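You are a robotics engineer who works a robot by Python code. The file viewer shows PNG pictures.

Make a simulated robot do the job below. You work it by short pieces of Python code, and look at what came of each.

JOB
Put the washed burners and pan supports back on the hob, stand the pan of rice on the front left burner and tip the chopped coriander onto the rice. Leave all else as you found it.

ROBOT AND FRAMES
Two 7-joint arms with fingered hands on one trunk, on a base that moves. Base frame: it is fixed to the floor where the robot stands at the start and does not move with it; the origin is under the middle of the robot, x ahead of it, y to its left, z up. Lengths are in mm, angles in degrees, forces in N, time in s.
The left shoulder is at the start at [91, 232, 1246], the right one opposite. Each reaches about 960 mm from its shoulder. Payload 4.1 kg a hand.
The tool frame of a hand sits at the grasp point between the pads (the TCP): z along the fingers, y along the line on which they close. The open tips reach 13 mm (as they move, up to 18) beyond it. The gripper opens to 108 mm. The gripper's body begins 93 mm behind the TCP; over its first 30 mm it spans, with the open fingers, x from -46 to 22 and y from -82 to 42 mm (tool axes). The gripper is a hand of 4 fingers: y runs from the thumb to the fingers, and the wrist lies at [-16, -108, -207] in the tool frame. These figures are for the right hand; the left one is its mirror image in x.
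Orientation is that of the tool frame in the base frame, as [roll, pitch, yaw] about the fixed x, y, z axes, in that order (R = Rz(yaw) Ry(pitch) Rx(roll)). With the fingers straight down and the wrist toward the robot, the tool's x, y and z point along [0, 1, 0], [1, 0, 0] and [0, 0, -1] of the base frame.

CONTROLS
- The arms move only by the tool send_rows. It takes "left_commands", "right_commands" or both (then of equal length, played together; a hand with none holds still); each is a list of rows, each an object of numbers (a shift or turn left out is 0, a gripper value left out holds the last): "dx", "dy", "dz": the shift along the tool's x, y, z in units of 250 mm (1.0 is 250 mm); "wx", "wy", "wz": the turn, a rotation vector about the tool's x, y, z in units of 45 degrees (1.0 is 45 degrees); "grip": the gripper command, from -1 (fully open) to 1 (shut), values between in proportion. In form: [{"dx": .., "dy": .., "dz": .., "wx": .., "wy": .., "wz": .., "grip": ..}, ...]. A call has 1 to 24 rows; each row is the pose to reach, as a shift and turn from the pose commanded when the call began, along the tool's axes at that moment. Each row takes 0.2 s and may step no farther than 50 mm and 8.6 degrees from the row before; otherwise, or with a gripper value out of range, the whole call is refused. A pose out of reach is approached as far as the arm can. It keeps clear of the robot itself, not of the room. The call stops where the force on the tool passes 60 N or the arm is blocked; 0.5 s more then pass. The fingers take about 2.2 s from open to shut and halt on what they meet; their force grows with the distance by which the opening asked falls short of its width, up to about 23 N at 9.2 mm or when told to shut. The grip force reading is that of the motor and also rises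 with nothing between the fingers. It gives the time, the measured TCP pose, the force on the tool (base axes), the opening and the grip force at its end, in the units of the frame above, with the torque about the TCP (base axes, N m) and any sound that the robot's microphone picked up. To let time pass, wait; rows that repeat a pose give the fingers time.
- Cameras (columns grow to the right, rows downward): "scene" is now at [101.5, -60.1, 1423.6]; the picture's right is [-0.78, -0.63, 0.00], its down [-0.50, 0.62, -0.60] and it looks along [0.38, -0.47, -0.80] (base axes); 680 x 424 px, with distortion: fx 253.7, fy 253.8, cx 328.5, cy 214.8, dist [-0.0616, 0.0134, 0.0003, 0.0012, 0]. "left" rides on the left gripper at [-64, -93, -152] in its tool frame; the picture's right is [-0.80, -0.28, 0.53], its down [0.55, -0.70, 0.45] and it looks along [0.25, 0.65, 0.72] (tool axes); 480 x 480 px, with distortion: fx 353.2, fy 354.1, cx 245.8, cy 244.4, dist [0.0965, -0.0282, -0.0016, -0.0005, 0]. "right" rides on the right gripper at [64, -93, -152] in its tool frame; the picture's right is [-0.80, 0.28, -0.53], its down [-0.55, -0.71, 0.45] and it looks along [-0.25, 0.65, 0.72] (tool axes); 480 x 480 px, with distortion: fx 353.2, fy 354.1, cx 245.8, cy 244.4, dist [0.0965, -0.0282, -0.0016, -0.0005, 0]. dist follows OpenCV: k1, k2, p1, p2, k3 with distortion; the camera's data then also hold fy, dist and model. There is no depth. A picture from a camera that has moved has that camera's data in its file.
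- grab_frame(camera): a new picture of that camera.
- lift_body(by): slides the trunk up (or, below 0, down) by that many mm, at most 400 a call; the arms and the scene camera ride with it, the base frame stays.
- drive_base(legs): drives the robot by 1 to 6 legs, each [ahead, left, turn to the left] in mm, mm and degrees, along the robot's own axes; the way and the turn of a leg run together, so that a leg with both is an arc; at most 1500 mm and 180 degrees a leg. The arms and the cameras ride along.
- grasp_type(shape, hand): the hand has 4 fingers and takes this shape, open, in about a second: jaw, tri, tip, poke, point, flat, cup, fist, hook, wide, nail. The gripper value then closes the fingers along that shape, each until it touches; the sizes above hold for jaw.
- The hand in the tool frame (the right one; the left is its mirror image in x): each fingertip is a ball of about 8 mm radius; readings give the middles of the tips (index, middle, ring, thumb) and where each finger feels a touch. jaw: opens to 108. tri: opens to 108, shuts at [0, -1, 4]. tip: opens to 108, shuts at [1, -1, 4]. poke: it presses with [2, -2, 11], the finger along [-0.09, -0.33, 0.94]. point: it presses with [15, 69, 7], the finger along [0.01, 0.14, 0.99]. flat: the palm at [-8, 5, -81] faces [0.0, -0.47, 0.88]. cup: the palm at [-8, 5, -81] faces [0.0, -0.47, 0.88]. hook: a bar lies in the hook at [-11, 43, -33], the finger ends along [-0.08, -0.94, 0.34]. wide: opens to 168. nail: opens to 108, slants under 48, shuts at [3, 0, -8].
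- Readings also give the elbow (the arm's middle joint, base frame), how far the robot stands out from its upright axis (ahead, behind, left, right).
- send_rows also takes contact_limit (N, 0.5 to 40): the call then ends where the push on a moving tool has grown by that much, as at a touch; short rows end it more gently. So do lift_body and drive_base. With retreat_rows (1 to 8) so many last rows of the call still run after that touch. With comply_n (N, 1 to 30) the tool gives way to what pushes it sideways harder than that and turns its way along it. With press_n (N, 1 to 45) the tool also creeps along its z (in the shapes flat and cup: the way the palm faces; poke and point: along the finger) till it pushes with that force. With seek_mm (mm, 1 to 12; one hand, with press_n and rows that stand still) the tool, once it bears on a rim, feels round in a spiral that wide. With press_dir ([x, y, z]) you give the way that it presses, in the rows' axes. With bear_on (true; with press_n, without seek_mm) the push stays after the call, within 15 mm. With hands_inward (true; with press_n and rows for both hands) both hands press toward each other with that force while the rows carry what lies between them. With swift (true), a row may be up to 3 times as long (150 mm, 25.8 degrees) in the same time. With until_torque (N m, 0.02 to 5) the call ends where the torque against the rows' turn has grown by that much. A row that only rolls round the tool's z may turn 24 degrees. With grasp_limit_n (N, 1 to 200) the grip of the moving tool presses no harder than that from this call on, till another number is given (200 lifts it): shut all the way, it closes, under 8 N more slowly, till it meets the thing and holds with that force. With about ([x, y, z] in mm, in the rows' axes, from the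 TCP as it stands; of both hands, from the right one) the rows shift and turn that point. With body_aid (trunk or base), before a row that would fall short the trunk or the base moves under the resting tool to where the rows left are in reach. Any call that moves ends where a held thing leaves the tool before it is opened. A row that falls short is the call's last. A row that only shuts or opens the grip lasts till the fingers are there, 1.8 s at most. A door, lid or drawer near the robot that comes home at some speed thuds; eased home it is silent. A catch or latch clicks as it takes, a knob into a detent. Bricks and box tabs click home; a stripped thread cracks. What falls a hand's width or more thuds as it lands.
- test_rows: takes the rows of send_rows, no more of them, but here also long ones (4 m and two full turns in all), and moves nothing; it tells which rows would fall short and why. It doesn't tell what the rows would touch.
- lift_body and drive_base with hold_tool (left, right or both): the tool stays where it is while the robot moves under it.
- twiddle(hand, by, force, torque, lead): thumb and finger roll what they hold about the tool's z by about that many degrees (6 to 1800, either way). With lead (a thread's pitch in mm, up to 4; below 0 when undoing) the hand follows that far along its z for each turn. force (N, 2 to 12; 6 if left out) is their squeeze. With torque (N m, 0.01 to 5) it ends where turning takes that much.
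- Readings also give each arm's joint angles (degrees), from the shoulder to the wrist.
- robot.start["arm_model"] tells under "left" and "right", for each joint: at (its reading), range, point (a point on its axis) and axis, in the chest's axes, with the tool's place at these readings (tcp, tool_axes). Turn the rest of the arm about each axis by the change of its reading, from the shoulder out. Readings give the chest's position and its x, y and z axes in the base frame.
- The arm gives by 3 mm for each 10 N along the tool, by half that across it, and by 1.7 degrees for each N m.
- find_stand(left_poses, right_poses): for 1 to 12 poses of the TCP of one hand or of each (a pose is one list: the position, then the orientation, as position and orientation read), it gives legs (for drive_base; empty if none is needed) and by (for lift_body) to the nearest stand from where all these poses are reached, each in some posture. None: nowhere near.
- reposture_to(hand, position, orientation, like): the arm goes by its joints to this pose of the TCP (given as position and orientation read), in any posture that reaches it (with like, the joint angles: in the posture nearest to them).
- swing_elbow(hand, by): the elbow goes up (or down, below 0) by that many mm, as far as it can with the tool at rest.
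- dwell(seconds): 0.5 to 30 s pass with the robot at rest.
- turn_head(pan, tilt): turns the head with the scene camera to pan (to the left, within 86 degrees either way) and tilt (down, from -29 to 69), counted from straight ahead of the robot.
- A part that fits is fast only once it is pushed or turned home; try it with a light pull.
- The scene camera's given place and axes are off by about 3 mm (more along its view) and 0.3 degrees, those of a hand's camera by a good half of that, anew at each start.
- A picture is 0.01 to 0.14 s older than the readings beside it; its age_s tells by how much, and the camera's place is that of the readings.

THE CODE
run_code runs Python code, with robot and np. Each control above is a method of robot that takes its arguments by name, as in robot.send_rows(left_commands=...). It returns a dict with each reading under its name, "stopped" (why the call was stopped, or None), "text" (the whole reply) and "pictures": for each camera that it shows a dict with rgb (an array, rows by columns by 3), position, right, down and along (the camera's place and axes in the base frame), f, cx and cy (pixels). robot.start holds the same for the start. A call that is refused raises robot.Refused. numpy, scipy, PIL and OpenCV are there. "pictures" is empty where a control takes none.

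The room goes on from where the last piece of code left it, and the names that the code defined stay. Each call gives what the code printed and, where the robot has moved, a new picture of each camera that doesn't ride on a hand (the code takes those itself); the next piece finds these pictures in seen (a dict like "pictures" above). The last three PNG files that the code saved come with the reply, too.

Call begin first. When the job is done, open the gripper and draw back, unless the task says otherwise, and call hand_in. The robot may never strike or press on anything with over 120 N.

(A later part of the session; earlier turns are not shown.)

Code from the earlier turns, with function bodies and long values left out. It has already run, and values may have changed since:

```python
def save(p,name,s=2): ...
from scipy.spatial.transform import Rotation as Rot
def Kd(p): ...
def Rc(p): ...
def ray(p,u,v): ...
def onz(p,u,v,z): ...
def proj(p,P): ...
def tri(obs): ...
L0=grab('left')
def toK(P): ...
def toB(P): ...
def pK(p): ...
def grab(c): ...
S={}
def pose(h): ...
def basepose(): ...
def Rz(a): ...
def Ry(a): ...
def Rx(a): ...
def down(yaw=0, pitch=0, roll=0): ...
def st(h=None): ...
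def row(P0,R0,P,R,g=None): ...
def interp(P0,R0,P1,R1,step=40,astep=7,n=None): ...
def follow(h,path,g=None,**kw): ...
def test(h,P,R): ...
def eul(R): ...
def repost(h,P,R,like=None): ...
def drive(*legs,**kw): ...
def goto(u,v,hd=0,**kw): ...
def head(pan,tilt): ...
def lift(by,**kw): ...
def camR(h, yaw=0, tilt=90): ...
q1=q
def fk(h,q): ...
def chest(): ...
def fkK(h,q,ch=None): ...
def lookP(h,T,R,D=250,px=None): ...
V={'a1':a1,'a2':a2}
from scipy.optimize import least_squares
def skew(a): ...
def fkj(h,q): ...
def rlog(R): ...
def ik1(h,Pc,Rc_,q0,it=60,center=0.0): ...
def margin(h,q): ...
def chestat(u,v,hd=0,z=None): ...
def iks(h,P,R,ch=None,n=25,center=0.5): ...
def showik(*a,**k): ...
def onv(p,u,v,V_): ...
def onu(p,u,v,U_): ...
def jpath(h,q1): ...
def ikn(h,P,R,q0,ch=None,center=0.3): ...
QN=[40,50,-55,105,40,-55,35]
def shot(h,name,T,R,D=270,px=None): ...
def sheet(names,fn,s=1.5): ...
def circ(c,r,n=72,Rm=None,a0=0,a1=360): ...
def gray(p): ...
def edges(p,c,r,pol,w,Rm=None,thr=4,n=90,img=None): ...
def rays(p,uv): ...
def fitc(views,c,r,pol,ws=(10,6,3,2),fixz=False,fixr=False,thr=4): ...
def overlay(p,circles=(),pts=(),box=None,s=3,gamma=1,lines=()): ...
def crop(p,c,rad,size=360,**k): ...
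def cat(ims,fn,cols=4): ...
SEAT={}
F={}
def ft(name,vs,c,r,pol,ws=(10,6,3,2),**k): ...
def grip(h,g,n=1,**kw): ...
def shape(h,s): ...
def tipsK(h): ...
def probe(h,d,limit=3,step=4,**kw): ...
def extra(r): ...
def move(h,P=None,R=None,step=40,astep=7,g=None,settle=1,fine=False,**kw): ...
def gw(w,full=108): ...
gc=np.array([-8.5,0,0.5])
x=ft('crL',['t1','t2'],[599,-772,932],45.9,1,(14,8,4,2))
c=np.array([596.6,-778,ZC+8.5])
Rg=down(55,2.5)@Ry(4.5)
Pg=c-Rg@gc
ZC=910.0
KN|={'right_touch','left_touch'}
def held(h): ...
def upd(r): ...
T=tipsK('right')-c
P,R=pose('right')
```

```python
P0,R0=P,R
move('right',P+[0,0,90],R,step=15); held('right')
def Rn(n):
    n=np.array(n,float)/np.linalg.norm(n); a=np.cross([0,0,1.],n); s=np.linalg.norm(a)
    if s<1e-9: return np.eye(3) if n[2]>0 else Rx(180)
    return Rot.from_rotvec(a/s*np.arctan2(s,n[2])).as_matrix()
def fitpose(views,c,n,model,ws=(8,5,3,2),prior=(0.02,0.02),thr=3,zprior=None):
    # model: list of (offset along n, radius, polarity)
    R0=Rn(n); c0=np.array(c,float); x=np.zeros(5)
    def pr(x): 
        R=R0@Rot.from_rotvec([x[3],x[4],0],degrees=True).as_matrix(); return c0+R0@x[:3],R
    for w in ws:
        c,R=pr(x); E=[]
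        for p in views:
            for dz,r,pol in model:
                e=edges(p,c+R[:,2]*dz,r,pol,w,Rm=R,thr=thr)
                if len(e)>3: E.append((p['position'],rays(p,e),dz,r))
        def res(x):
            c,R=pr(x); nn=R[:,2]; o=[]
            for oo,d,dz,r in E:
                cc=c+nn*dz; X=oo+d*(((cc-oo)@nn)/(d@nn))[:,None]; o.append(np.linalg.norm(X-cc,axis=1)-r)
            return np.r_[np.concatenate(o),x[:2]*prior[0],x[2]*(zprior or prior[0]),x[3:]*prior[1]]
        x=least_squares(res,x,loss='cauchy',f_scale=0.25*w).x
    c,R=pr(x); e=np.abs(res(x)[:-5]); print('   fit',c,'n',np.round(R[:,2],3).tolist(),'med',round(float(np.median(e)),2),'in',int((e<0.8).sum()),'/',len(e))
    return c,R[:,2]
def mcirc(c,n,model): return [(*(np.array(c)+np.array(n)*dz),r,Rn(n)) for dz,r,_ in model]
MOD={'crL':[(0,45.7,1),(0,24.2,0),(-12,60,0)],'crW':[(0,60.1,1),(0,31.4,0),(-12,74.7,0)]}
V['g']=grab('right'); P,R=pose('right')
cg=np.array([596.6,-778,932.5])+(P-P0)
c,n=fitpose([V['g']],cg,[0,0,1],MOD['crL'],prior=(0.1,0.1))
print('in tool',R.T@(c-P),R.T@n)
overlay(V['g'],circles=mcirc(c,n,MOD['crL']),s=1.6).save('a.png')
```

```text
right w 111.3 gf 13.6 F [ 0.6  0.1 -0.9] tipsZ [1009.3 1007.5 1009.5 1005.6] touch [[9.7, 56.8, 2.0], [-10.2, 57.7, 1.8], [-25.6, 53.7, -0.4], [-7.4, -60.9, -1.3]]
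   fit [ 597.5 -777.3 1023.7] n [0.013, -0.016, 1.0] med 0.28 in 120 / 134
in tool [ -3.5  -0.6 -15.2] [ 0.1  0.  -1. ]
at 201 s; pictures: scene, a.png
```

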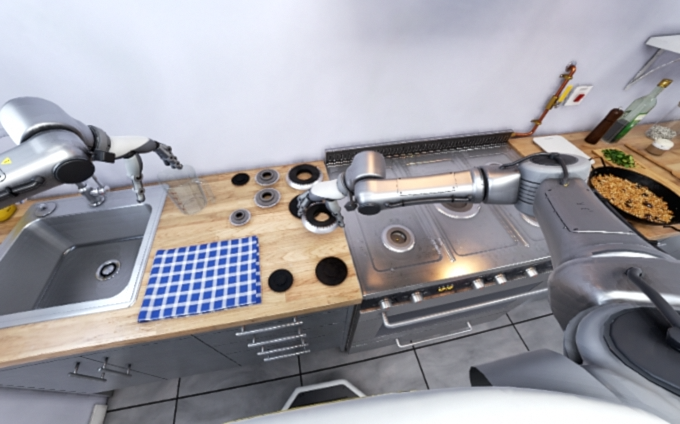

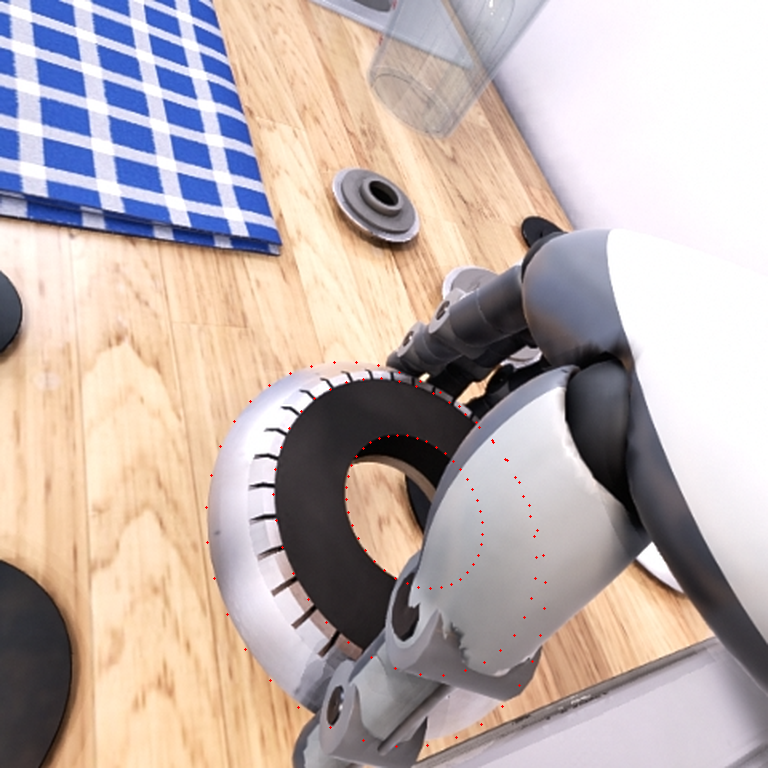

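```python
H={}  # in-hand pose of the held part
H['right']=(R.T@(c-P),R.T@n)
for k,(a,b_) in dict(FR=((166,349),(78,348)),C=((179,347),(66,344)),FL=((135,315),(85,301)),BL=((163,286),(119,294)),BR=((168,289),(127,301))).items():
    X,e=tri([(V[k+'1'],*a),(V[k+'2'],*b_)]); d=X-SEAT[k][:3]; print(k,d,e,np.linalg.norm(d[:2]).round(1),np.degrees(np.arctan2(d[1],d[0])).round())
goto(-20,-1500,0); held('right'); st()
def placepose(h,c,n,yaw):
    ct,nt=H[h]; R0=down(yaw); cur=R0@nt; n=np.array(n,float)
    a=np.cross(cur,n); s=np.linalg.norm(a); R=Rot.from_rotvec(a/max(s,1e-9)*np.arctan2(s,cur@n)).as_matrix()@R0
    return np.array(c,float)-R@ct,R
sx=SEAT['FR']
P,R=placepose('right',sx[:3]+[70,-20,75],[0,0,1],55)
move('right',P,R,step=20,fine=True); V['g']=grab('right')
x,e,n_=fitc([V['g']],sx[:3],sx[3],1,(6,3,2),fixz=True); print(x,e,n_)
x,e,n_=fitc([V['g'],V['FR1'],V['FR2']],sx[:3],sx[3],1,(6,3,2)); print(x,e,n_)
overlay(V['g'],circles=[sx],s=1.6).save('a.png')
```

```text
FR [-43.2 -46.3   3.7] [0.2, 0.2] 63.3 -133.0
C [-61.8 -63.9   4. ] [0.6, 0.6] 88.9 -134.0
FL [-36.2 -38.6   5.1] [0.6, 0.6] 52.9 -133.0
BL [-28.3 -29.4   4.7] [0.3, 0.3] 40.8 -134.0
BR [-34.4 -37.4   0.7] [0.4, 0.4] 50.8 -133.0
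right w 110.9 gf 14.1 F [-0.2  0.7 -1.6] tipsZ [1009.9 1007.6 1010.5 1006.3] touch [[8.0, 55.8, 1.9], [-9.8, 58.1, 1.2], [-26.7, 53.6, 0.3], [-7.0, -61.2, -2.2]]
left P [  620.4 -1193.1  1191. ] z [0.0, -0.0, -1.0] y [0.91, -0.42, 0.0] F [-0.2 -0.8  0.2] w 107.6 gf 0.1 q [50, 76, -48, 119, 67, -58, 33] elb [249, -931, 1377]
right P [  586.1 -1574.7  1009.5] z [-0.03, 0.08, -1.0] y [0.57, 0.82, 0.05] F [-0.2  0.7 -1.6] w 110.9 gf 14.1 q [58, 51, -80, 110, 54, -37, 28] elb [360, -1970, 1296]
base [  -20.6 -1501.4     0.2] chest z 1392.6 out [724.0, 289.0, 649.0, 535.0] t 206.1
[  568.9 -1584.9   903.4    35.5] 0.11 65
[  568.8 -1584.5   903.     35.6] 0.17 242
at 208 s; pictures: scene, a.png
```

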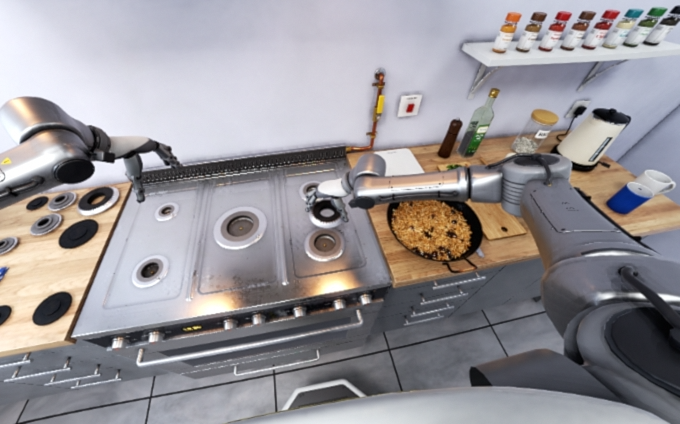

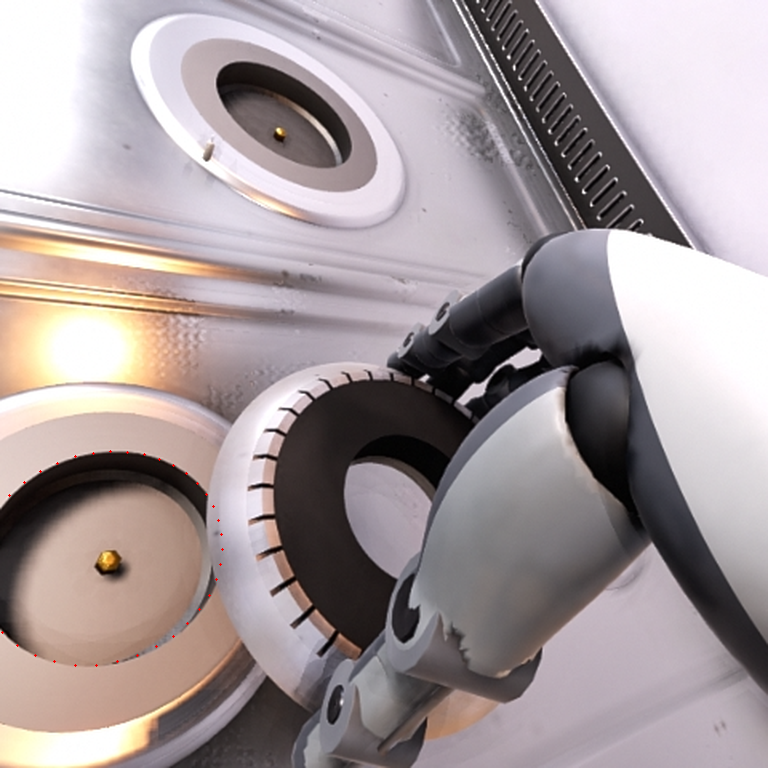

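```python
SEAT['FR']=x; sx=x
def partpose(h):
    P,R=pose(h); return P+R@H[h][0], R@H[h][1]
P,R=placepose('right',sx[:3]+[0,0,45],[0,0,1],22)
move('right',P,R,step=15,fine=True); V['g']=grab('right')
c,n=partpose('right'); c,n=fitpose([V['g']],c,n,MOD['crL'],ws=(4,3,2),prior=(0.1,0.1)); P,R=pose('right'); H['right']=(R.T@(c-P),R.T@n)
P,R=placepose('right',sx[:3]+[0,0,29],[0,0,1],22)
move('right',P,R,step=6,fine=True); print(partpose('right')[0]-sx[:3])
probe('right',[0,0,-20],3,2); print(partpose('right')[0]-sx[:3]); held('right')
V['g']=grab('right'); c,n=partpose('right'); c,n=fitpose([V['g']],c,n,MOD['crL'],ws=(4,3,2),prior=(0.1,0.1)); print(c-sx[:3])
overlay(V['g'],circles=mcirc(c,n,MOD['crL']),s=1.4).save('a.png')
```

```text
fit [  569.  -1584.6   947.5] n [-0.014, -0.003, 1.0] med 0.14 in 148 / 152
[-0.3 -0.1 28.8]
   STOPPED: stopped in row 5 (right hand): the force on the tool changed by as much as was asked; the commanded pose now l
[ 1.1  0.  23.9]
right w 105.9 gf 14.4 F [0.4 0.1 0.1] tipsZ [911.5 909.4 912.1 910.6] touch [[8.0, 55.8, 2.2], [-9.7, 58.0, 1.4], [-26.0, 54.4, -0.7], [-7.5, -60.9, -2.0]]
   fit [  568.1 -1584.2   924.8] n [0.002, 0.006, 1.0] med 0.14 in 150 / 156
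[-0.7  0.4 21.8]
at 213 s; pictures: scene, a.png
```

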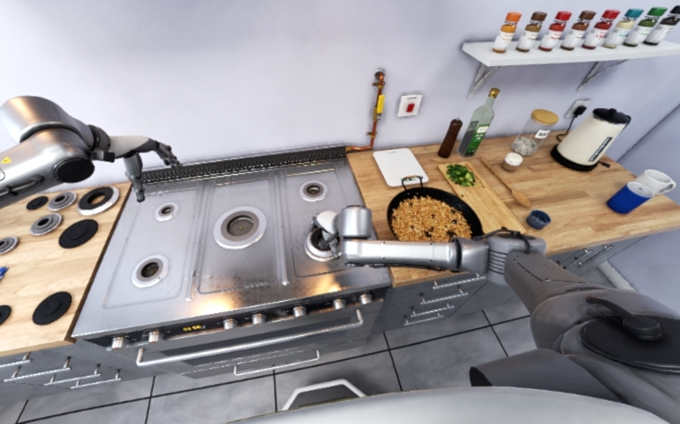

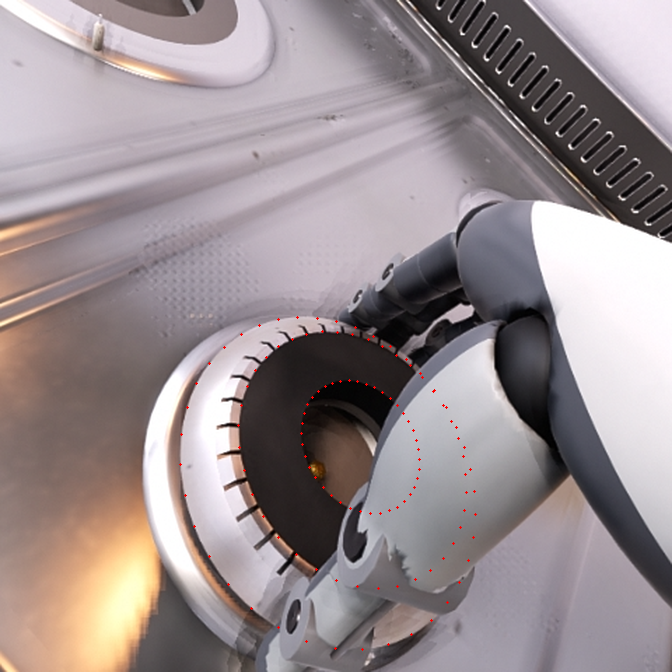

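```python
print(np.array(S['right_fingertips']))
probe('right',[0,0,-8],6,1.5); print(partpose('right')[0]-sx[:3]); held('right'); print(np.array(S['right_fingertips']),toK(S['right_wrist_torque'])*100)
V['g']=grab('right'); c,n=fitpose([V['g']],c,n,MOD['crL'],ws=(6,4,3,2),prior=(0.1,0.1)); print(c-sx[:3])
```

```text
[[  9.4  61.7   3. ]
 [ -9.1  63.2   4. ]
 [-27.6  59.3   0.1]
 [ -8.5 -67.6   0.1]]
   STOPPED: stopped in row 5 (right hand): the force on the tool changed by as much as was asked; the commanded pose now l
[ 1.1  0.  23.8]
right w 106.2 gf 13.7 F [0.5 0.6 0.5] tipsZ [911.4 909.3 911.6 910.5] touch [[9.7, 55.6, 2.4], [-9.5, 58.0, 0.6], [-26.2, 54.0, -0.1], [-6.4, -60.4, -2.2]]
[[  9.4  61.7   3. ]
 [ -9.1  63.2   4. ]
 [-27.3  59.    0.5]
 [ -8.5 -67.6   0.1]] [-1.7  7.  -1. ]
   fit [  568.1 -1584.2   924.7] n [0.002, -0.001, 1.0] med 0.16 in 152 / 156
[-0.7  0.3 21.7]
at 215 s; pictures: scene
```

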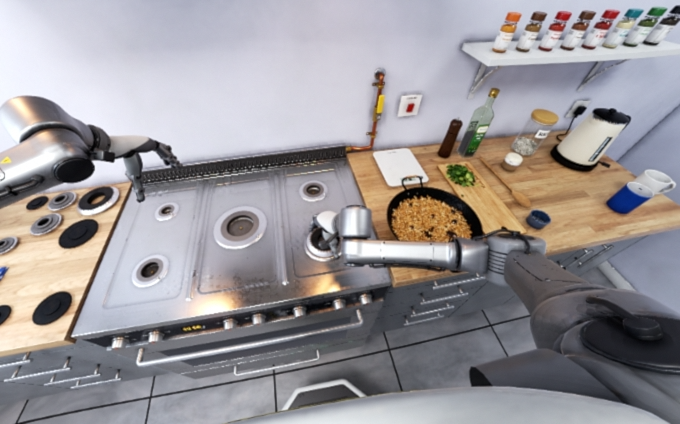

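```python
def seek(h,n=6,mm=4,rows=3,**kw):
    P,R=pose(h); r=upd(robot.send_rows(**{h+'_commands':[dict(dx=0)]*rows},press_n=n,seek_mm=mm,press_dir=(R.T@[0,0,-1.]).tolist(),**kw)); extra(r); return r
r=seek('right',5,4); print(r['text'][-500:])
print(partpose('right')[0]-sx[:3]); held('right'); print(np.array(S['right_fingertips']),toK(S['right_wrist_torque'])*100)
V['g']=grab('right'); c,n=fitpose([V['g']],*partpose('right'),MOD['crL'],ws=(8,6,4,3,2),prior=(0.1,0.1)); print(c-sx[:3])
overlay(V['g'],circles=mcirc(c,n,MOD['crL']),s=1.4).save('a.png')
```

```text
> the right tool went since the first touch : [2.5, 0.3, 0.3]
: [33.2, 38.0, -67.4, 105.6, 10.0, -55.2, 62.6]
right_elbow: [915.4, -1727.2, 1138.2]
right joints allow a turn about the tool's z of: [100.0, -60.0]
the right tool went since the first touch: [2.5, 0.3, 0.3]
trunk travel left (down, up): [-898.0, 42.0]
robot x, y, heading: [490.4, -1419.2, 20.1]
stands out: [724.0, 289.0, 650.0, 501.0]
chest position: [497.0, -1418.9, 1391.9]
chest axes: [[0.9396, 0.3422, -0.0039], [-0.3422, 0.9396, -0.0015], [0.0031, 0.0028, 1.0]]
head pan, tilt: [-10.0, 49.9]
[ 2.2  0.  23.8]
right w 105.4 gf 14.2 F [4.2 4.2 2.4] tipsZ [915.3 912.8 915.3 906.6] touch [[9.7, 55.6, 2.4], [-9.8, 57.7, 0.8], [-25.5, 53.9, -1.2], [-8.2, -61.3, 1.4]]
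[[  8.9  61.9   2.8]
 [ -8.9  61.9   4.3]
 [-27.3  59.    0.5]
 [ -7.3 -65.5   0.3]] [-1.   8.9  7. ]
   fit [  568.5 -1583.9   923.2] n [-0.095, 0.003, 0.995] med 0.13 in 154 / 157
[-0.3  0.7 20.2]
at 232 s; pictures: scene, a.png
```

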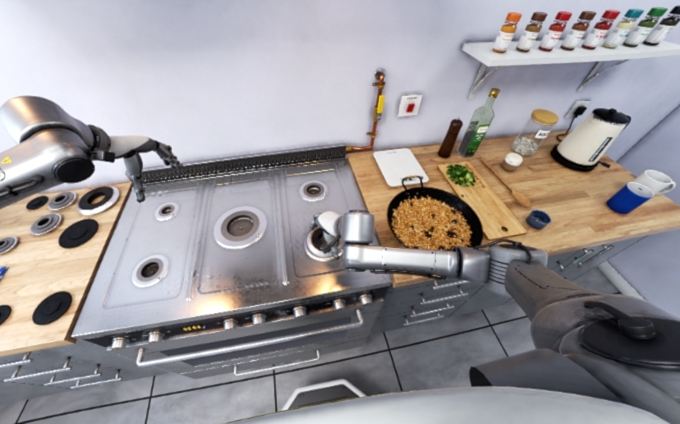

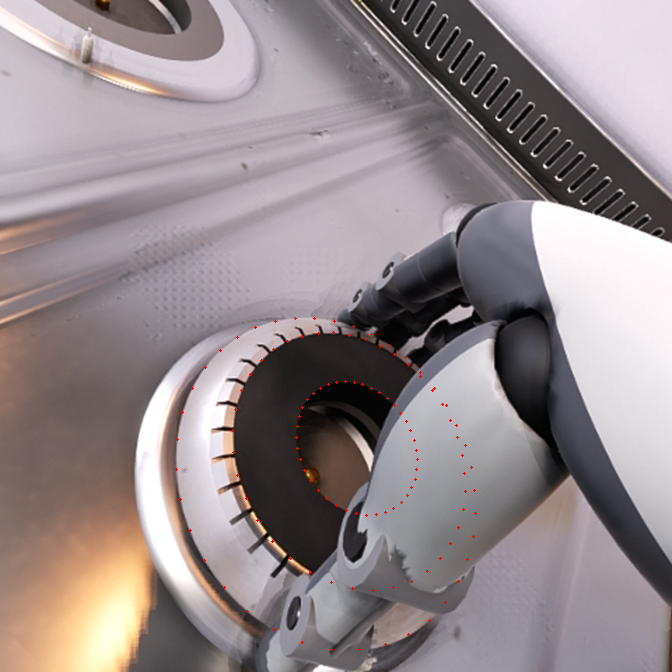

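```python
move('right',pose('right')[0]+[0,0,12],step=4); held('right')
def refit(h,key,ws=(6,4,3,2),views=(),**k):
    V['g']=grab(h); c,n=fitpose([V['g'],*views],*partpose(h),MOD[key],ws=ws,prior=(0.1,0.1),**k); P,R=pose(h); H[h]=(R.T@(c-P),R.T@n); return c,n
refit('right','crL')
for off in [(-1.5,0),(-1,1.5),(-1,-1.5),(1,1.5),(1,-1.5)]:
    P,R=placepose('right',sx[:3]+[*off,28],[0,0,1],22)
    move('right',P,R,step=4,fine=True)
    probe('right',[0,0,-16],2.5,2); c,n=refit('right','crL'); print(off,c-sx[:3],toK(S['right_wrist_torque'])*100); held('right')
    if c[2]-sx[2]<19: break
    move('right',pose('right')[0]+[0,0,6],step=4)
st('right')
```

```text
off by [-1.8 -4.1 -3.8] 0.2
right w 102.9 gf 13.9 F [ 0.7  0.1 -1.7] tipsZ [921.7 921.3 924.5 914.8] touch [[7.3, 56.7, 1.6], [-9.8, 56.7, -0.2], [-25.4, 53.7, -1.8], [-7.4, -62.9, 1.2]]
   fit [  567.6 -1588.1   932.3] n [-0.104, 0.018, 0.994] med 0.15 in 155 / 158
   STOPPED: stopped in row 5 (right hand): the force on the tool changed by as much as was asked; the commanded pose now l
   fit [  567.2 -1585.    924.9] n [-0.015, 0.013, 1.0] med 0.13 in 153 / 155
(-1.5, 0) [-1.6 -0.4 21.9] [ 2.1 -6.1 -1. ]
right w 101.9 gf 14.4 F [ 0.4 -0.4 -0.8] tipsZ [909.1 907.9 910.2 913.1] touch [[7.7, 55.0, 2.4], [-10.3, 58.6, 1.4], [-25.7, 52.9, -1.8], [-8.0, -61.4, 0.7]]
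   STOPPED: stopped in row 5 (right hand): the force on the tool changed by as much as was asked; the commanded pose now l
   fit [  569.1 -1582.2   924.8] n [0.006, -0.006, 1.0] med 0.15 in 151 / 157
(-1, 1.5) [ 0.3  2.3 21.9] [ 2.7 -7.3 -5. ]
right w 102.7 gf 14.1 F [ 0.7  0.5 -1.2] tipsZ [911.1 908.3 910.1 914.8] touch [[8.0, 55.2, 3.3], [-10.5, 57.2, 1.5], [-25.7, 53.0, -1.8], [-8.8, -61.5, 1.1]]
   STOPPED: stopped in row 6 (right hand): the force on the tool changed by as much as was asked; the commanded pose now l
   fit [  567.3 -1584.4   925.6] n [-0.012, 0.005, 1.0] med 0.15 in 151 / 155
(-1, -1.5) [-1.5  0.1 22.6] [  6.3 -11.9  -1. ]
right w 102.7 gf 13.9 F [-0.1 -1.4 -0.3] tipsZ [909.9 907.8 910.  914. ] touch [[8.0, 55.3, 3.1], [-9.8, 58.1, 3.7], [-25.6, 53.3, -2.1], [-8.2, -62.3, 1.7]]
   STOPPED: stopped in row 6 (right hand): the force on the tool changed by as much as was asked; the commanded pose now l
   fit [  570.6 -1581.5   926.4] n [0.038, 0.065, 0.997] med 0.38 in 53 / 63
(1, 1.5) [ 1.8  3.  23.4] [-5.3 14.7  4. ]
right w 101.9 gf 13.8 F [1.9 0.6 3.6] tipsZ [911.7 908.9 909.1 914.3] touch [[9.1, 53.2, 3.4], [-10.5, 54.7, 1.4], [-25.2, 51.2, -1.4], [-8.5, -60.2, 4.5]]
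   STOPPED: stopped in row 3 (right hand): the force on the tool changed by as much as was asked; the commanded pose now l
   fit [  570.8 -1585.3   930.5] n [-0.026, -0.024, 0.999] med 0.22 in 53 / 62
(1, -1.5) [ 2.  -0.7 27.5] [-3.6 19.4  0. ]
right w 101.5 gf 14.3 F [3.3 3.6 3.5] tipsZ [922.5 920.2 920.9 919.4] touch [[8.9, 50.9, 2.4], [-9.7, 52.5, -0.3], [-24.7, 49.0, -2.3], [-8.8, -57.4, 4.7]]
right P [  570.7 -1581.5   932.4] z [-0.03, 0.18, -0.98] y [0.93, 0.37, 0.04] F [ 2.8  1.1 10.5] w 100.2 gf 15.0 q [34, 40, -64, 108, 21, -52, 60] elb [278, -1950, 1151]
at 254 s; pictures: scene
```

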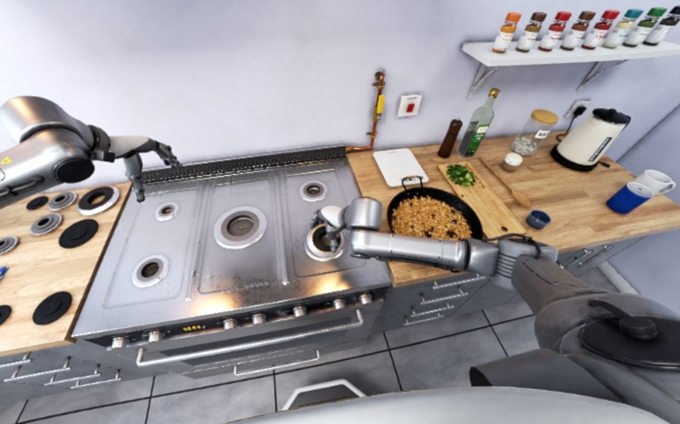

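```python
V['g']=grab('right'); held('right'); print(np.array(S['right_fingertips']))
V['s']=grab('scene')
cat([overlay(V['g'],circles=[sx],s=1.4),crop(V['s'],sx[:3],130,672)],'a.png')
```

```text
right w 100.2 gf 15.0 F [ 2.8  1.1 10.5] tipsZ [931.2 927.2 928.4 924.9] touch [[8.7, 50.6, 2.9], [-8.6, 51.3, -0.5], [-24.8, 48.5, -1.6], [-7.3, -52.3, 9.2]]
[[  8.6  55.1   4.8]
 [-10.1  55.1   5.4]
 [-27.1  52.6   1. ]
 [ -6.8 -53.4   4.4]]
at 254 s; pictures: a.png
```

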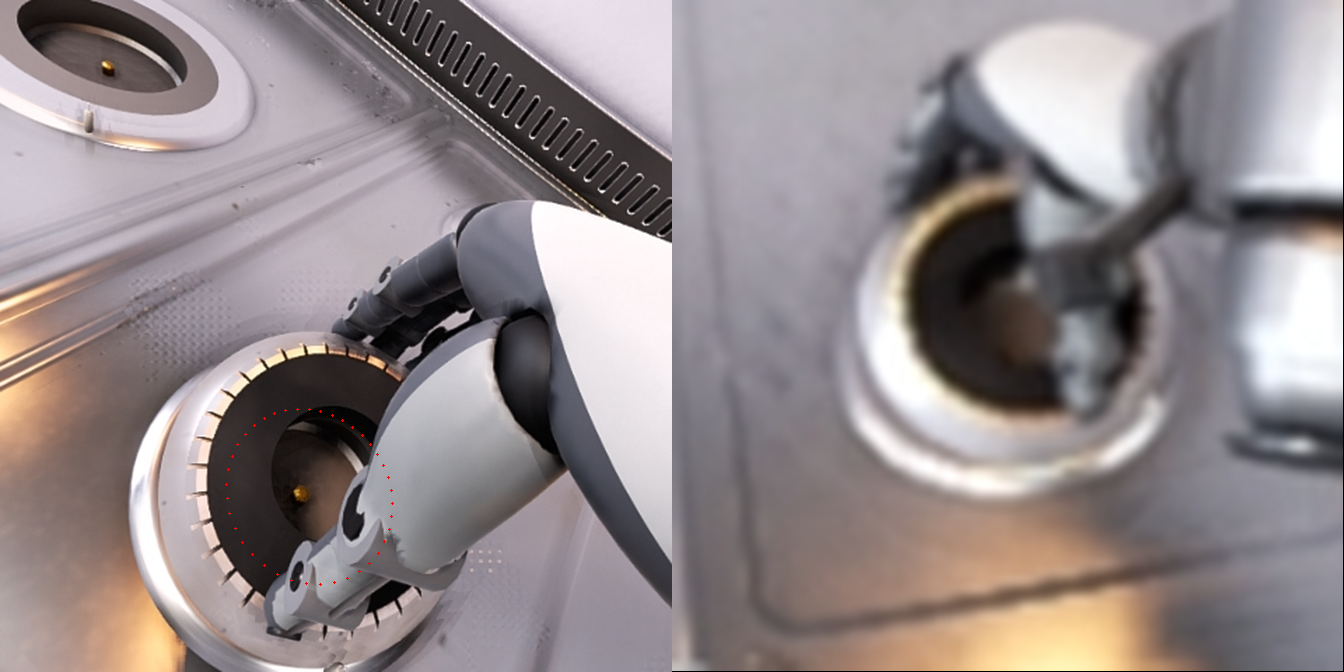

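```python
grip('right',gw(140,168),3); held('right')
move('right',pose('right')[0]+[0,0,40],step=10)
T=sx[:3]+[0,0,15]
shot('right','t1',T,down(15),260,(125,250))
shot('right','t2',T,down(60),260,(125,250))
c,n=fitpose([V['t1'],V['t2']],sx[:3]+[0,0,18],[0,0,1],MOD['crL'],ws=(10,6,4,2)); print(c-sx[:3])
cat([crop(V[k],T,90,560,circles=mcirc(c,n,MOD['crL']),gamma=0.8) for k in ['t1','t2']],'a.png')
```

```text
right w 139.1 gf 0.0 F [0.4 0.7 0.7] tipsZ [943.3 939.1 939.8 932.4] touch None
   off by [-2.3  1.2 -5.8] 0.8
   fit [  569.1 -1583.3   919.2] n [-0.003, -0.003, 1.0] med 0.37 in 425 / 478
[ 0.3  1.2 16.2]
at 261 s; pictures: scene, a.png
```

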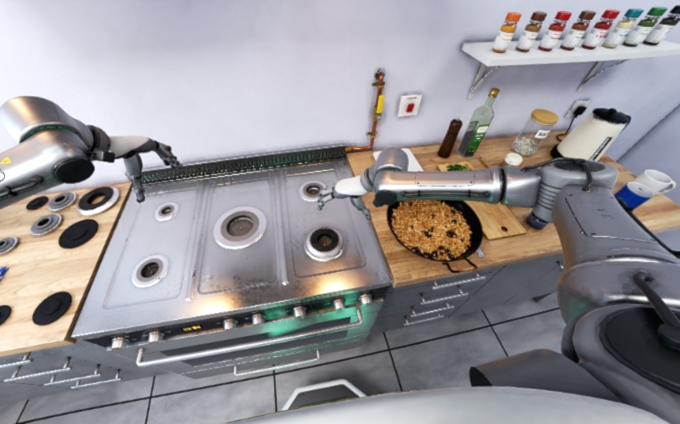

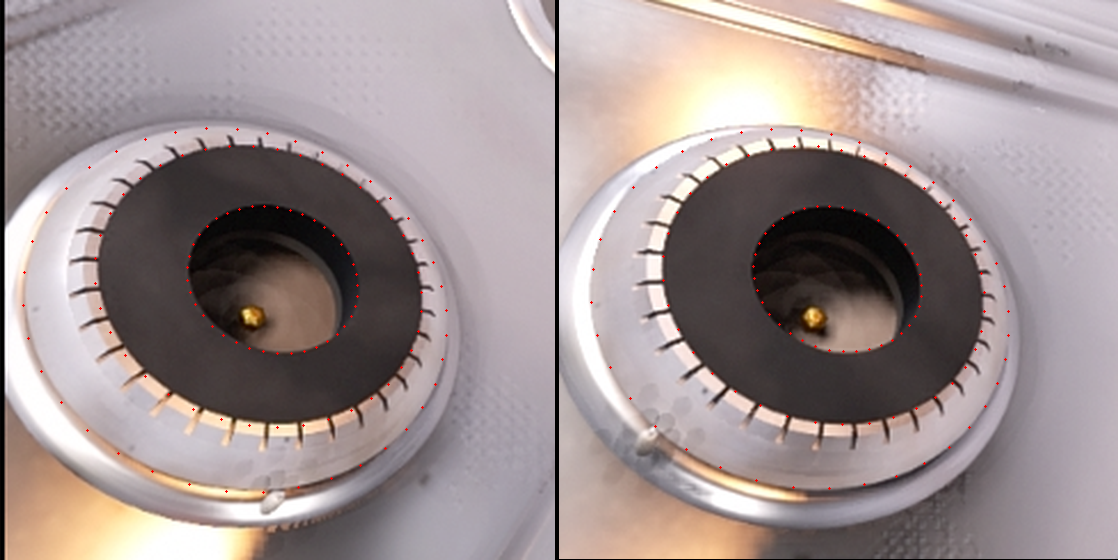

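```python
TOP={'FR':(c,n)}
move('right',[560,-1700,1120],down(30))
def Rzy(z,y):
    z=np.array(z,float);z/=np.linalg.norm(z);y=np.array(y,float);y=y-z*(y@z);y/=np.linalg.norm(y);return np.stack([np.cross(y,z),y,z],1)
def simpath(h,poses,q0=None,ch=None,verbose=True):
    q=np.array(S[h+'_joint angles'] if q0 is None else q0,float); c,Rch=ch or chest()
    P0,R0,_=fkK(h,q,(c,Rch)); worst=999
    for P1,R1 in poses:
        w=999;bad=0
        for P,R in interp(P0,R0,np.array(P1,float),R1,60,12):
            q,ok,pts=ik1(h,Rch.T@(P-c),Rch.T@R,q,it=18,center=0.15); w=min(w,margin(h,q)); bad+=not ok
        if verbose: print('  ',h,'min margin',round(w),'bad',bad,np.round(q).astype(int).tolist(),'elb',np.round(c+Rch@pts[3]).astype(int).tolist())
        P0,R0=np.array(P1,float),R1; worst=min(worst,w-100*bad)
    return q,worst
ch=chestat(0,-700,0,1330)
ql,ok=ikn('left',[795,-602,930],down(-50),QN,ch); print(ql,ok)
qr,ok=ikn('right',[600,-950,1100],down(25),QN,ch); print(qr,ok)
for hu in [500,600]:
  for a in [90,45,0,-45]:
    print('hu',hu,'left y angle',a)
    yl=[np.cos(np.radians(a)),0,np.sin(np.radians(a))]
    simpath('left',[([hu,-600,1120],down(-50)),([hu,-700,1120],Rzy([0,-1,0],yl))],ql,ch)
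    simpath('right',[([hu,-700,1120],Rzy([0,1,0],yl))],qr,ch)
# jug
print('jug base',tri([(q1,497/2,362/2),(V['p7'],(1375-1152)/1.2,120/1.2)]),'handle end',tri([(q1,542/2,358/2),(pK(L0),420/1.5,143/1.5)]))
```

```text
[ 60.1  29.1 -58.4  62.9  73.  -48.4 -12.2] True
[ 48.6  71.7 -52.2 127.5  55.2 -61.7  45.4] True
hu 500 left y angle 90
   left min margin 3 bad 0 [54, 60, -54, 141, 58, -70, 41] elb [341, -187, 1257]
   left min margin 2 bad 0 [46, 47, -85, 102, 38, 65, 18] elb [339, -238, 1154]
   right min margin 13 bad 0 [37, 43, -72, 99, 27, 60, 28] elb [306, -1157, 1107]
hu 500 left y angle 45
   left min margin 3 bad 0 [54, 60, -54, 141, 58, -70, 41] elb [341, -187, 1257]
   left min margin 3 bad 0 [25, 47, -61, 120, 57, 29, 36] elb [241, -215, 1086]
   right min margin 13 bad 0 [19, 41, -54, 118, 43, 23, 47] elb [213, -1166, 1050]
hu 500 left y angle 0
   left min margin 3 bad 0 [54, 60, -54, 141, 58, -70, 41] elb [341, -187, 1257]
   left min margin 4 bad 0 [4, 26, -33, 132, 36, -28, 83] elb [130, -310, 982]
   right min margin 11 bad 0 [6, 28, -36, 131, 30, -25, 89] elb [138, -1104, 988]
hu 500 left y angle -45
   left min margin 3 bad 0 [54, 60, -54, 141, 58, -70, 41] elb [341, -187, 1257]
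   left min margin 4 bad 0 [15, 32, -31, 138, 44, -60, 129] elb [202, -284, 1015]
   right min margin 6 bad 0 [17, 33, -34, 138, 42, -58, 131] elb [209, -1129, 1023]
hu 600 left y angle 90
   left min margin 21 bad 0 [59, 55, -54, 123, 65, -66, 28] elb [372, -216, 1261]
   left min margin 20 bad 0 [27, 6, 4, 80, 131, -78, -79] elb [278, -439, 1002]
   right min margin 16 bad 0 [50, 37, -81, 79, 36, 72, 32] elb [375, -1108, 1146]
hu 600 left y angle 45
   left min margin 21 bad 0 [59, 55, -54, 123, 65, -66, 28] elb [372, -216, 1261]
   left min margin 21 bad 0 [16, 15, -10, 103, 119, -39, -30] elb [215, -380, 981]
   right min margin 17 bad 0 [40, 44, -69, 103, 59, 37, 45] elb [322, -1159, 1125]
hu 600 left y angle 0
   left min margin 21 bad 0 [59, 55, -54, 123, 65, -66, 28] elb [372, -216, 1261]
   left min margin 22 bad 0 [17, 25, -29, 118, 50, -26, 76] elb [214, -321, 1001]
   right min margin 18 bad 0 [18, 28, -33, 117, 45, -22, 82] elb [223, -1097, 1011]
hu 600 left y angle -45
   left min margin 21 bad 0 [59, 55, -54, 123, 65, -66, 28] elb [372, -216, 1261]
   left min margin 22 bad 0 [28, 35, -33, 122, 54, -52, 125] elb [277, -277, 1059]
   right min margin 18 bad 0 [28, 35, -35, 122, 53, -51, 127] elb [281, -1129, 1064]
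jug base (array([ 816.9, -330.1,  916.1]), [0.2, 0.2]) handle end (array([ 789.8, -414.5,  938.7]), [4.5, 4.5])
at 262 s; pictures: scene
```

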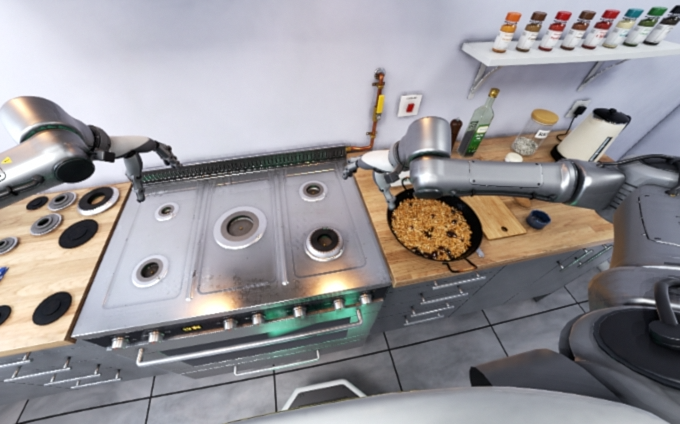

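```python
move('left',[640,-1230,1160],down(-35))
goto(0,-700,0); lift(1340-S['chest position'][2]); head(0,48)
MOD['crMu']=[(0,18.0,1),(0,25.3,0),(-7.2,43.5,0),(-10,48.7,0)]   # upside down, origin at stem end
MOD['crSu']=[(0,12.2,1),(0,17,0),(-7.2,32.5,0),(-10,37.1,0)]
cM2=np.array([795.4,-602.1,934.2])
shape('left','jaw')
shot('left','t1',cM2,down(-50),260)
shot('left','t2',cM2,down(-15),260)
c,n=fitpose([V['t1'],V['t2']],cM2,[0,0,1],MOD['crMu'],ws=(6,4,3,2),thr=1.5); print(c-cM2)
cat([crop(V[k],cM2,90,400,circles=mcirc(c,n,MOD['crMu']),gamma=0.8) for k in ['t1','t2']],'a.png'); st()
```

```text
fit [ 796.6 -603.5  931.6] n [-0.021, 0.017, 1.0] med 0.31 in 692 / 714
[ 1.2 -1.4 -2.6]
left P [ 768.9 -522.9 1001.2] z [0.0, -0.0, -1.0] y [0.97, -0.26, 0.0] F [-0.1  0.9 -0.3] w 107.6 gf 0.0 q [55, 42, -59, 89, 43, -59, 45] elb [389, -275, 1207]
right P [ 582.8 -897.2 1066.8] z [-0.01, 0.01, -1.0] y [0.86, 0.5, -0.0] F [-0.3  0.  -0.2] w 139.1 gf 0.0 q [51, 69, -62, 130, 47, -58, 50] elb [304, -1252, 1284]
base [   2.1 -701.8    0.4] chest z 1338.2 out [853.0, 289.0, 504.0, 619.0] t 274.8
at 275 s; pictures: scene, a.png
```

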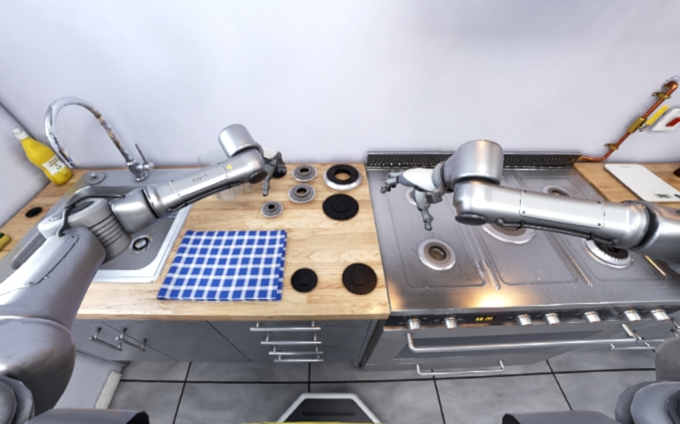

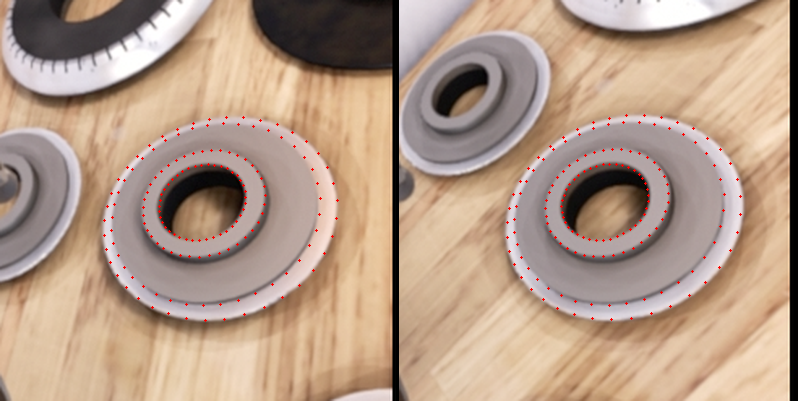

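```python
SG={'right':1,'left':-1}
def rimgrasp(h,c,yaw,w,pitch=1.0,lim=12,up=70):
    s=SG[h]
    if S[h+'_shape']!='wide': shape(h,'wide')
    grip(h,gw(w,168),2)
    Rg=down(yaw,pitch)@Ry(4.5*s)
    tp=np.array(S[h+'_fingertips']); gc=np.array([-8.0*s,0,tp[[0,1,3],2].mean()])
    Pg=np.array([c[0],c[1],ZC+8])-Rg@gc
    move(h,Pg+[0,0,45],Rg); move(h,Pg+[0,0,22],Rg,fine=True)
    probe(h,[0,0,-28],2.5,3); held(h); T=tipsK(h)-[c[0],c[1],0]; print('radii',np.linalg.norm(T[:,:2],axis=1))
def closelift(h,lim=12,up=12):
    global Pgr
    grip(h,1,2,grasp_limit_n=lim); held(h); Pgr=pose(h)
    P,R=Pgr; r=move(h,P+[0,0,up],R,step=3); held(h); return r
cM2=np.array([796,-602.8,933])
rimgrasp('left',cM2,-50,112)
```

```text
STOPPED: stopped in row 10 (left hand): the force on the tool changed by as much as was asked; the commanded pose now l
left w 110.2 gf 0.1 F [-0.6 -0.3  2.3] tipsZ [921.  918.6 921.9 918.9] touch [None, [13.9, 66.1, 11.6], None, [8.6, -63.0, 9.5]]
radii [64.6 65.1 67.6 62.4]
at 284 s; pictures: scene
```

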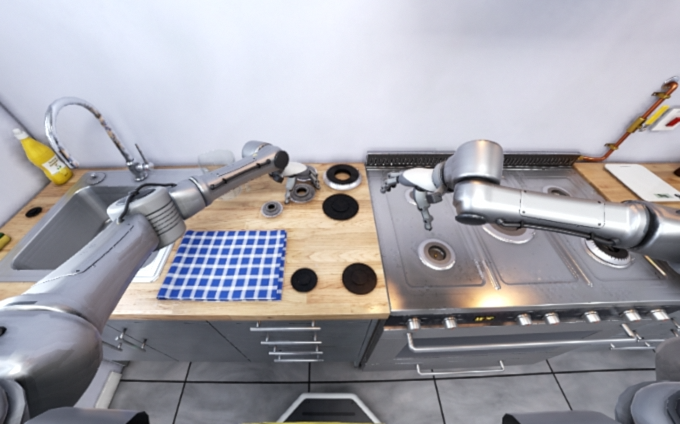

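```python
move('left',pose('left')[0]+[0,0,1.0],settle=0)
r=closelift('left',14)
if not r['stopped']:
    P,R=Pgr; H['left']=(R.T@(cM2-P),R.T@np.array([0,0,1.]))
    move('left',P+[-20,0,110],R,step=20); held('left')
    c,n=refit('left','crMu',thr=1.5); print(H['left'])
    overlay(V['g'],circles=mcirc(c,n,MOD['crMu']),s=1.3).save('a.png')
```

```text
left w 95.3 gf 14.0 F [-0.3 -0.1  2.5] tipsZ [920.1 919.1 922.4 918. ] touch [[-6.0, 46.2, 1.8], [12.8, 52.4, 10.0], [26.4, 43.0, -1.9], [5.8, -49.6, 0.3]]
left w 92.6 gf 14.1 F [ 0.7  0.6 -0.5] tipsZ [930.1 929.6 932.8 928.6] touch [[-7.8, 46.2, 2.3], [10.1, 47.8, 0.3], [26.6, 43.9, -1.1], [5.6, -48.2, -0.6]]
left w 90.7 gf 13.6 F [ 0.8 -0.3 -0.8] tipsZ [1031.  1030.5 1033.7 1029.5] touch [[-6.7, 46.2, 2.5], [10.3, 48.5, -0.1], [25.3, 44.4, -0.5], [4.9, -47.2, -1.5]]
   fit [ 775.9 -603.5 1042.1] n [-0.032, 0.001, 0.999] med 0.28 in 170 / 177
(array([ 7.4,  0.5, -8.4]), array([-0.1, -0. , -1. ]))
at 289 s; pictures: scene, a.png
```

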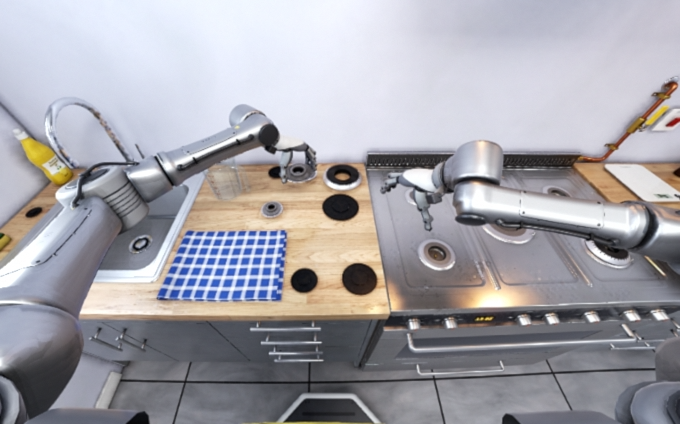

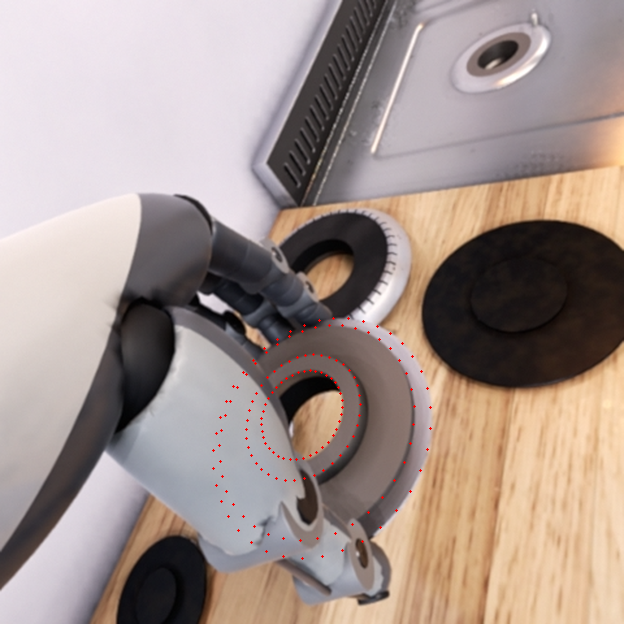

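```python
s2=np.sqrt(.5)
RHL=Rzy([0,-1,0],[s2,0,-s2]); RHR=Rzy([0,1,0],[s2,0,s2])
def holdpose(h,c,n,R0):
    ct,nt=H[h]; cur=R0@nt; n=np.array(n,float)
    a=np.cross(cur,n); s=np.linalg.norm(a); R=Rot.from_rotvec(a/max(s,1e-9)*np.arctan2(s,cur@n)).as_matrix()@R0
    return np.array(c,float)-R@ct,R
HO=np.array([600,-690,1110.])
move('right',[590,-900,1110],RHR); 
move('left',[640,-600,1090],step=30)
P,R=holdpose('left',HO,[0,1,0],RHL); move('left',P,R,astep=6,fine=True); held('left'); st()
shape('right','wide'); grip('right',gw(118,168),2)
move('right',HO+[0,-85,0]+RHR@[8,0,0],RHR,fine=True)
V['hr']=grab('right'); V['hl']=grab('left'); sheet(['hl','hr'],'a.png',1.4)
```

```text
left w 90.6 gf 14.2 F [ 0.3 -1.   0.3] tipsZ [1087.5 1072.6 1063.  1150.1] touch [[-7.0, 46.2, 1.0], [8.6, 48.4, -0.6], [24.9, 44.1, -2.4], [5.4, -48.4, -1.6]]
left P [ 605.5 -698.8 1115.5] z [0.07, -0.99, 0.07] y [0.71, -0.0, -0.71] F [ 0.3 -1.   0.3] w 90.6 gf 14.2 q [25, 34, -35, 121, 48, -45, 130] elb [257, -279, 1057]
right P [ 588.9 -896.4 1109.8] z [0.0, 1.0, 0.0] y [0.71, -0.0, 0.71] F [-0.1  0.8 -0.7] w 139.1 gf 0.1 q [50, 65, -94, 98, 58, 68, 58] elb [303, -1244, 1251]
base [   2.1 -701.8    0.4] chest z 1337.5 out [676.0, 289.0, 504.0, 625.0] t 300.9
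at 305 s; pictures: scene, a.png
```

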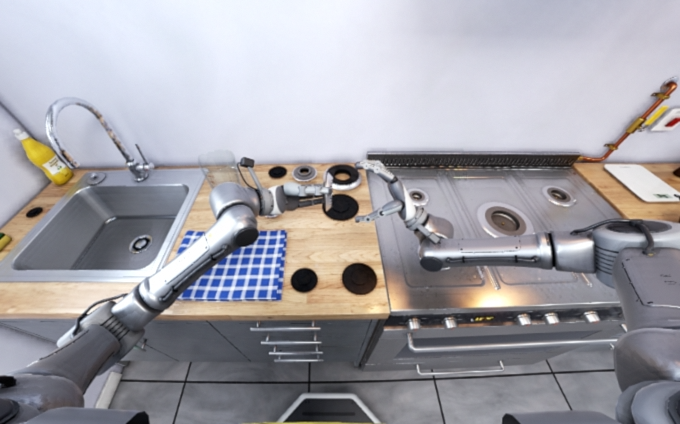

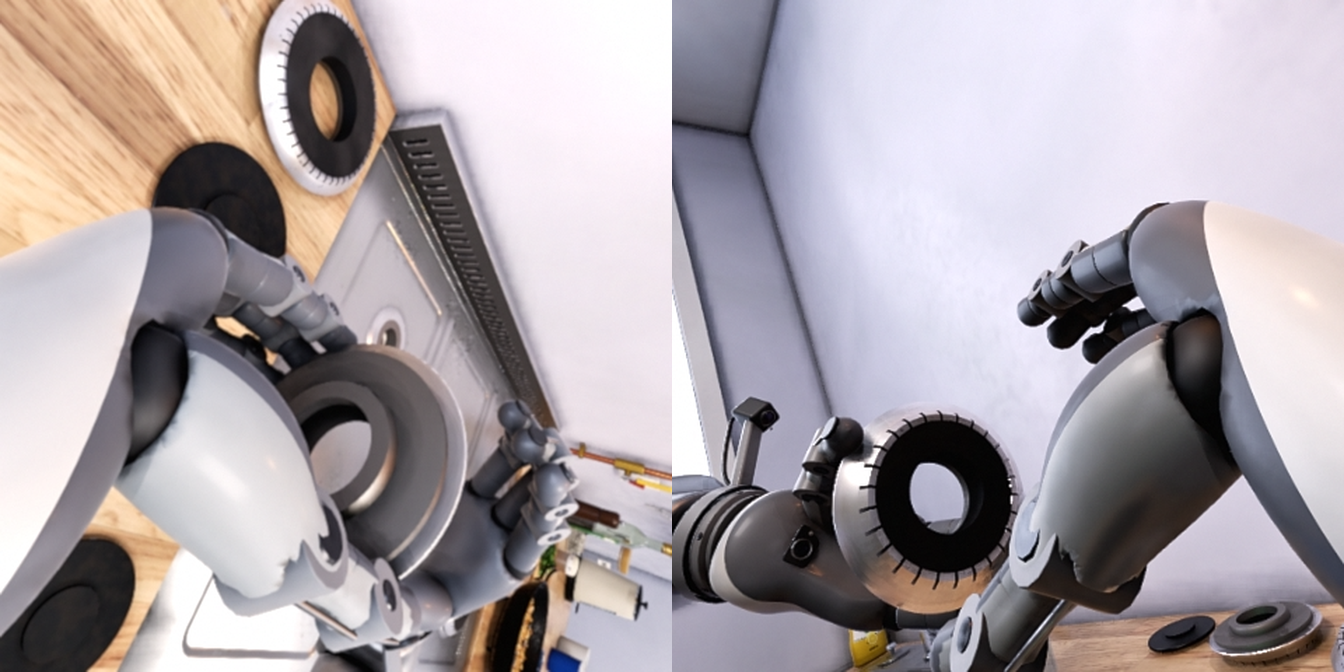

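```python
MOD['crM']=[(0,35.0,1),(0,18.0,0),(-12.5,48.7,0)]
c0,n0=partpose('left')
cl,nl=fitpose([V['hl']],c0,n0,MOD['crMu'],ws=(5,3,2),prior=(0.1,0.1),thr=1.5)
cr,nr=fitpose([V['hr']],c0-n0*22.5,-n0,MOD['crM'],ws=(8,5,3,2),prior=(0.1,0.1))
print('rim centre: left cam',cl-nl*10,'right cam',cr-nr*12.5,'left tips',tipsK('left'))
cat([crop(V['hl'],cl,80,480,circles=mcirc(cl,nl,MOD['crMu']),gamma=0.8),crop(V['hr'],cr,80,480,circles=mcirc(cr,nr,MOD['crM']),gamma=0.8)],'a.png')
```

```text
fit [ 600.4 -684.6 1113.2] n [0.067, 0.997, 0.03] med 0.23 in 155 / 163
   fit [ 602.1 -704.2 1112.9] n [0.019, -0.993, 0.119] med 0.33 in 125 / 170
rim centre: left cam [ 599.7 -694.5 1112.9] right cam [ 601.9 -691.8 1111.4] left tips [[ 647.9 -703.  1088. ]
 [ 636.5 -703.9 1072.7]
 [ 621.  -701.6 1062. ]
 [ 563.1 -702.3 1150.2]]
at 305 s; pictures: a.png
```

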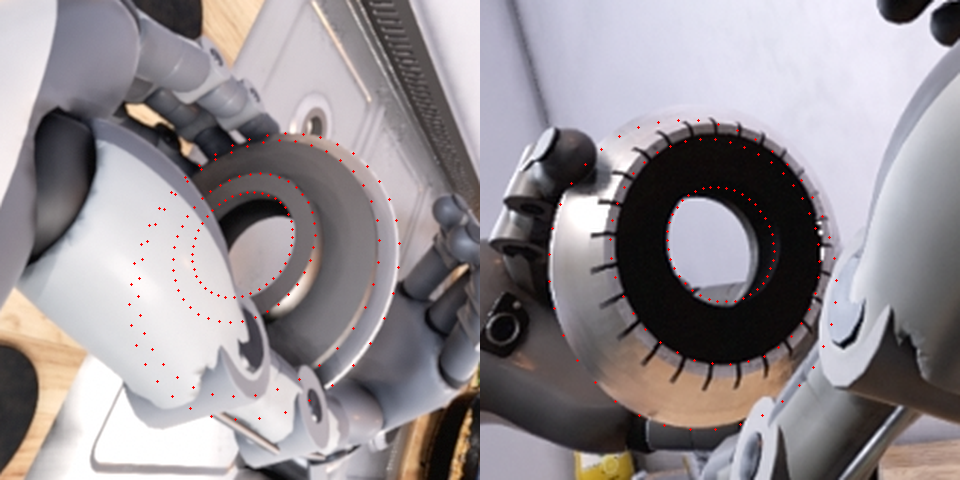

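```python
def touchK(h):
    P,R=pose(h); return [None if t is None else P+R@np.array(t) for t in (S[h+'_touch'] or [])]
print(touchK('left'))
for mod in [[(0,35.0,1)],[(0,34.3,1)],[(0,35.7,1)],[(0,35.0,1),(0,18,0)]]:
    fitpose([V['hr']],cr,[0,-1,0],mod,ws=(5,3,2),prior=(0.01,0.01))
fitpose([V['hr']],cr,[0,-1,0],MOD['crM'],ws=(5,3,2),prior=(0.01,3))
fitpose([V['hl']],cl,[0,1,0],MOD['crMu'],ws=(5,3,2),prior=(0.01,3),thr=1.5)
```

```text
[array([ 643.2, -698.8, 1088. ]), array([ 632.6, -699.5, 1075.5]), array([ 618.1, -698. , 1066.4]), array([ 566.9, -696.6, 1145.5])]
   fit [ 603.9 -703.6 1112.9] n [-0.031, -0.999, -0.018] med 0.13 in 89 / 90
   fit [ 601.5 -708.1 1112.5] n [-0.032, -0.999, -0.018] med 0.13 in 89 / 90
   fit [ 606.3 -699.2 1113.2] n [-0.032, -0.999, -0.019] med 0.12 in 89 / 90
   fit [ 603.7 -703.9 1112.8] n [-0.035, -0.999, -0.017] med 0.18 in 96 / 125
   fit [ 601.7 -707.3 1112.7] n [0.012, -1.0, -0.001] med 0.49 in 133 / 183
   fit [ 600.4 -684.5 1113.2] n [0.068, 0.997, 0.029] med 0.23 in 155 / 162
at 305 s; pictures: none, as the robot has not moved
```

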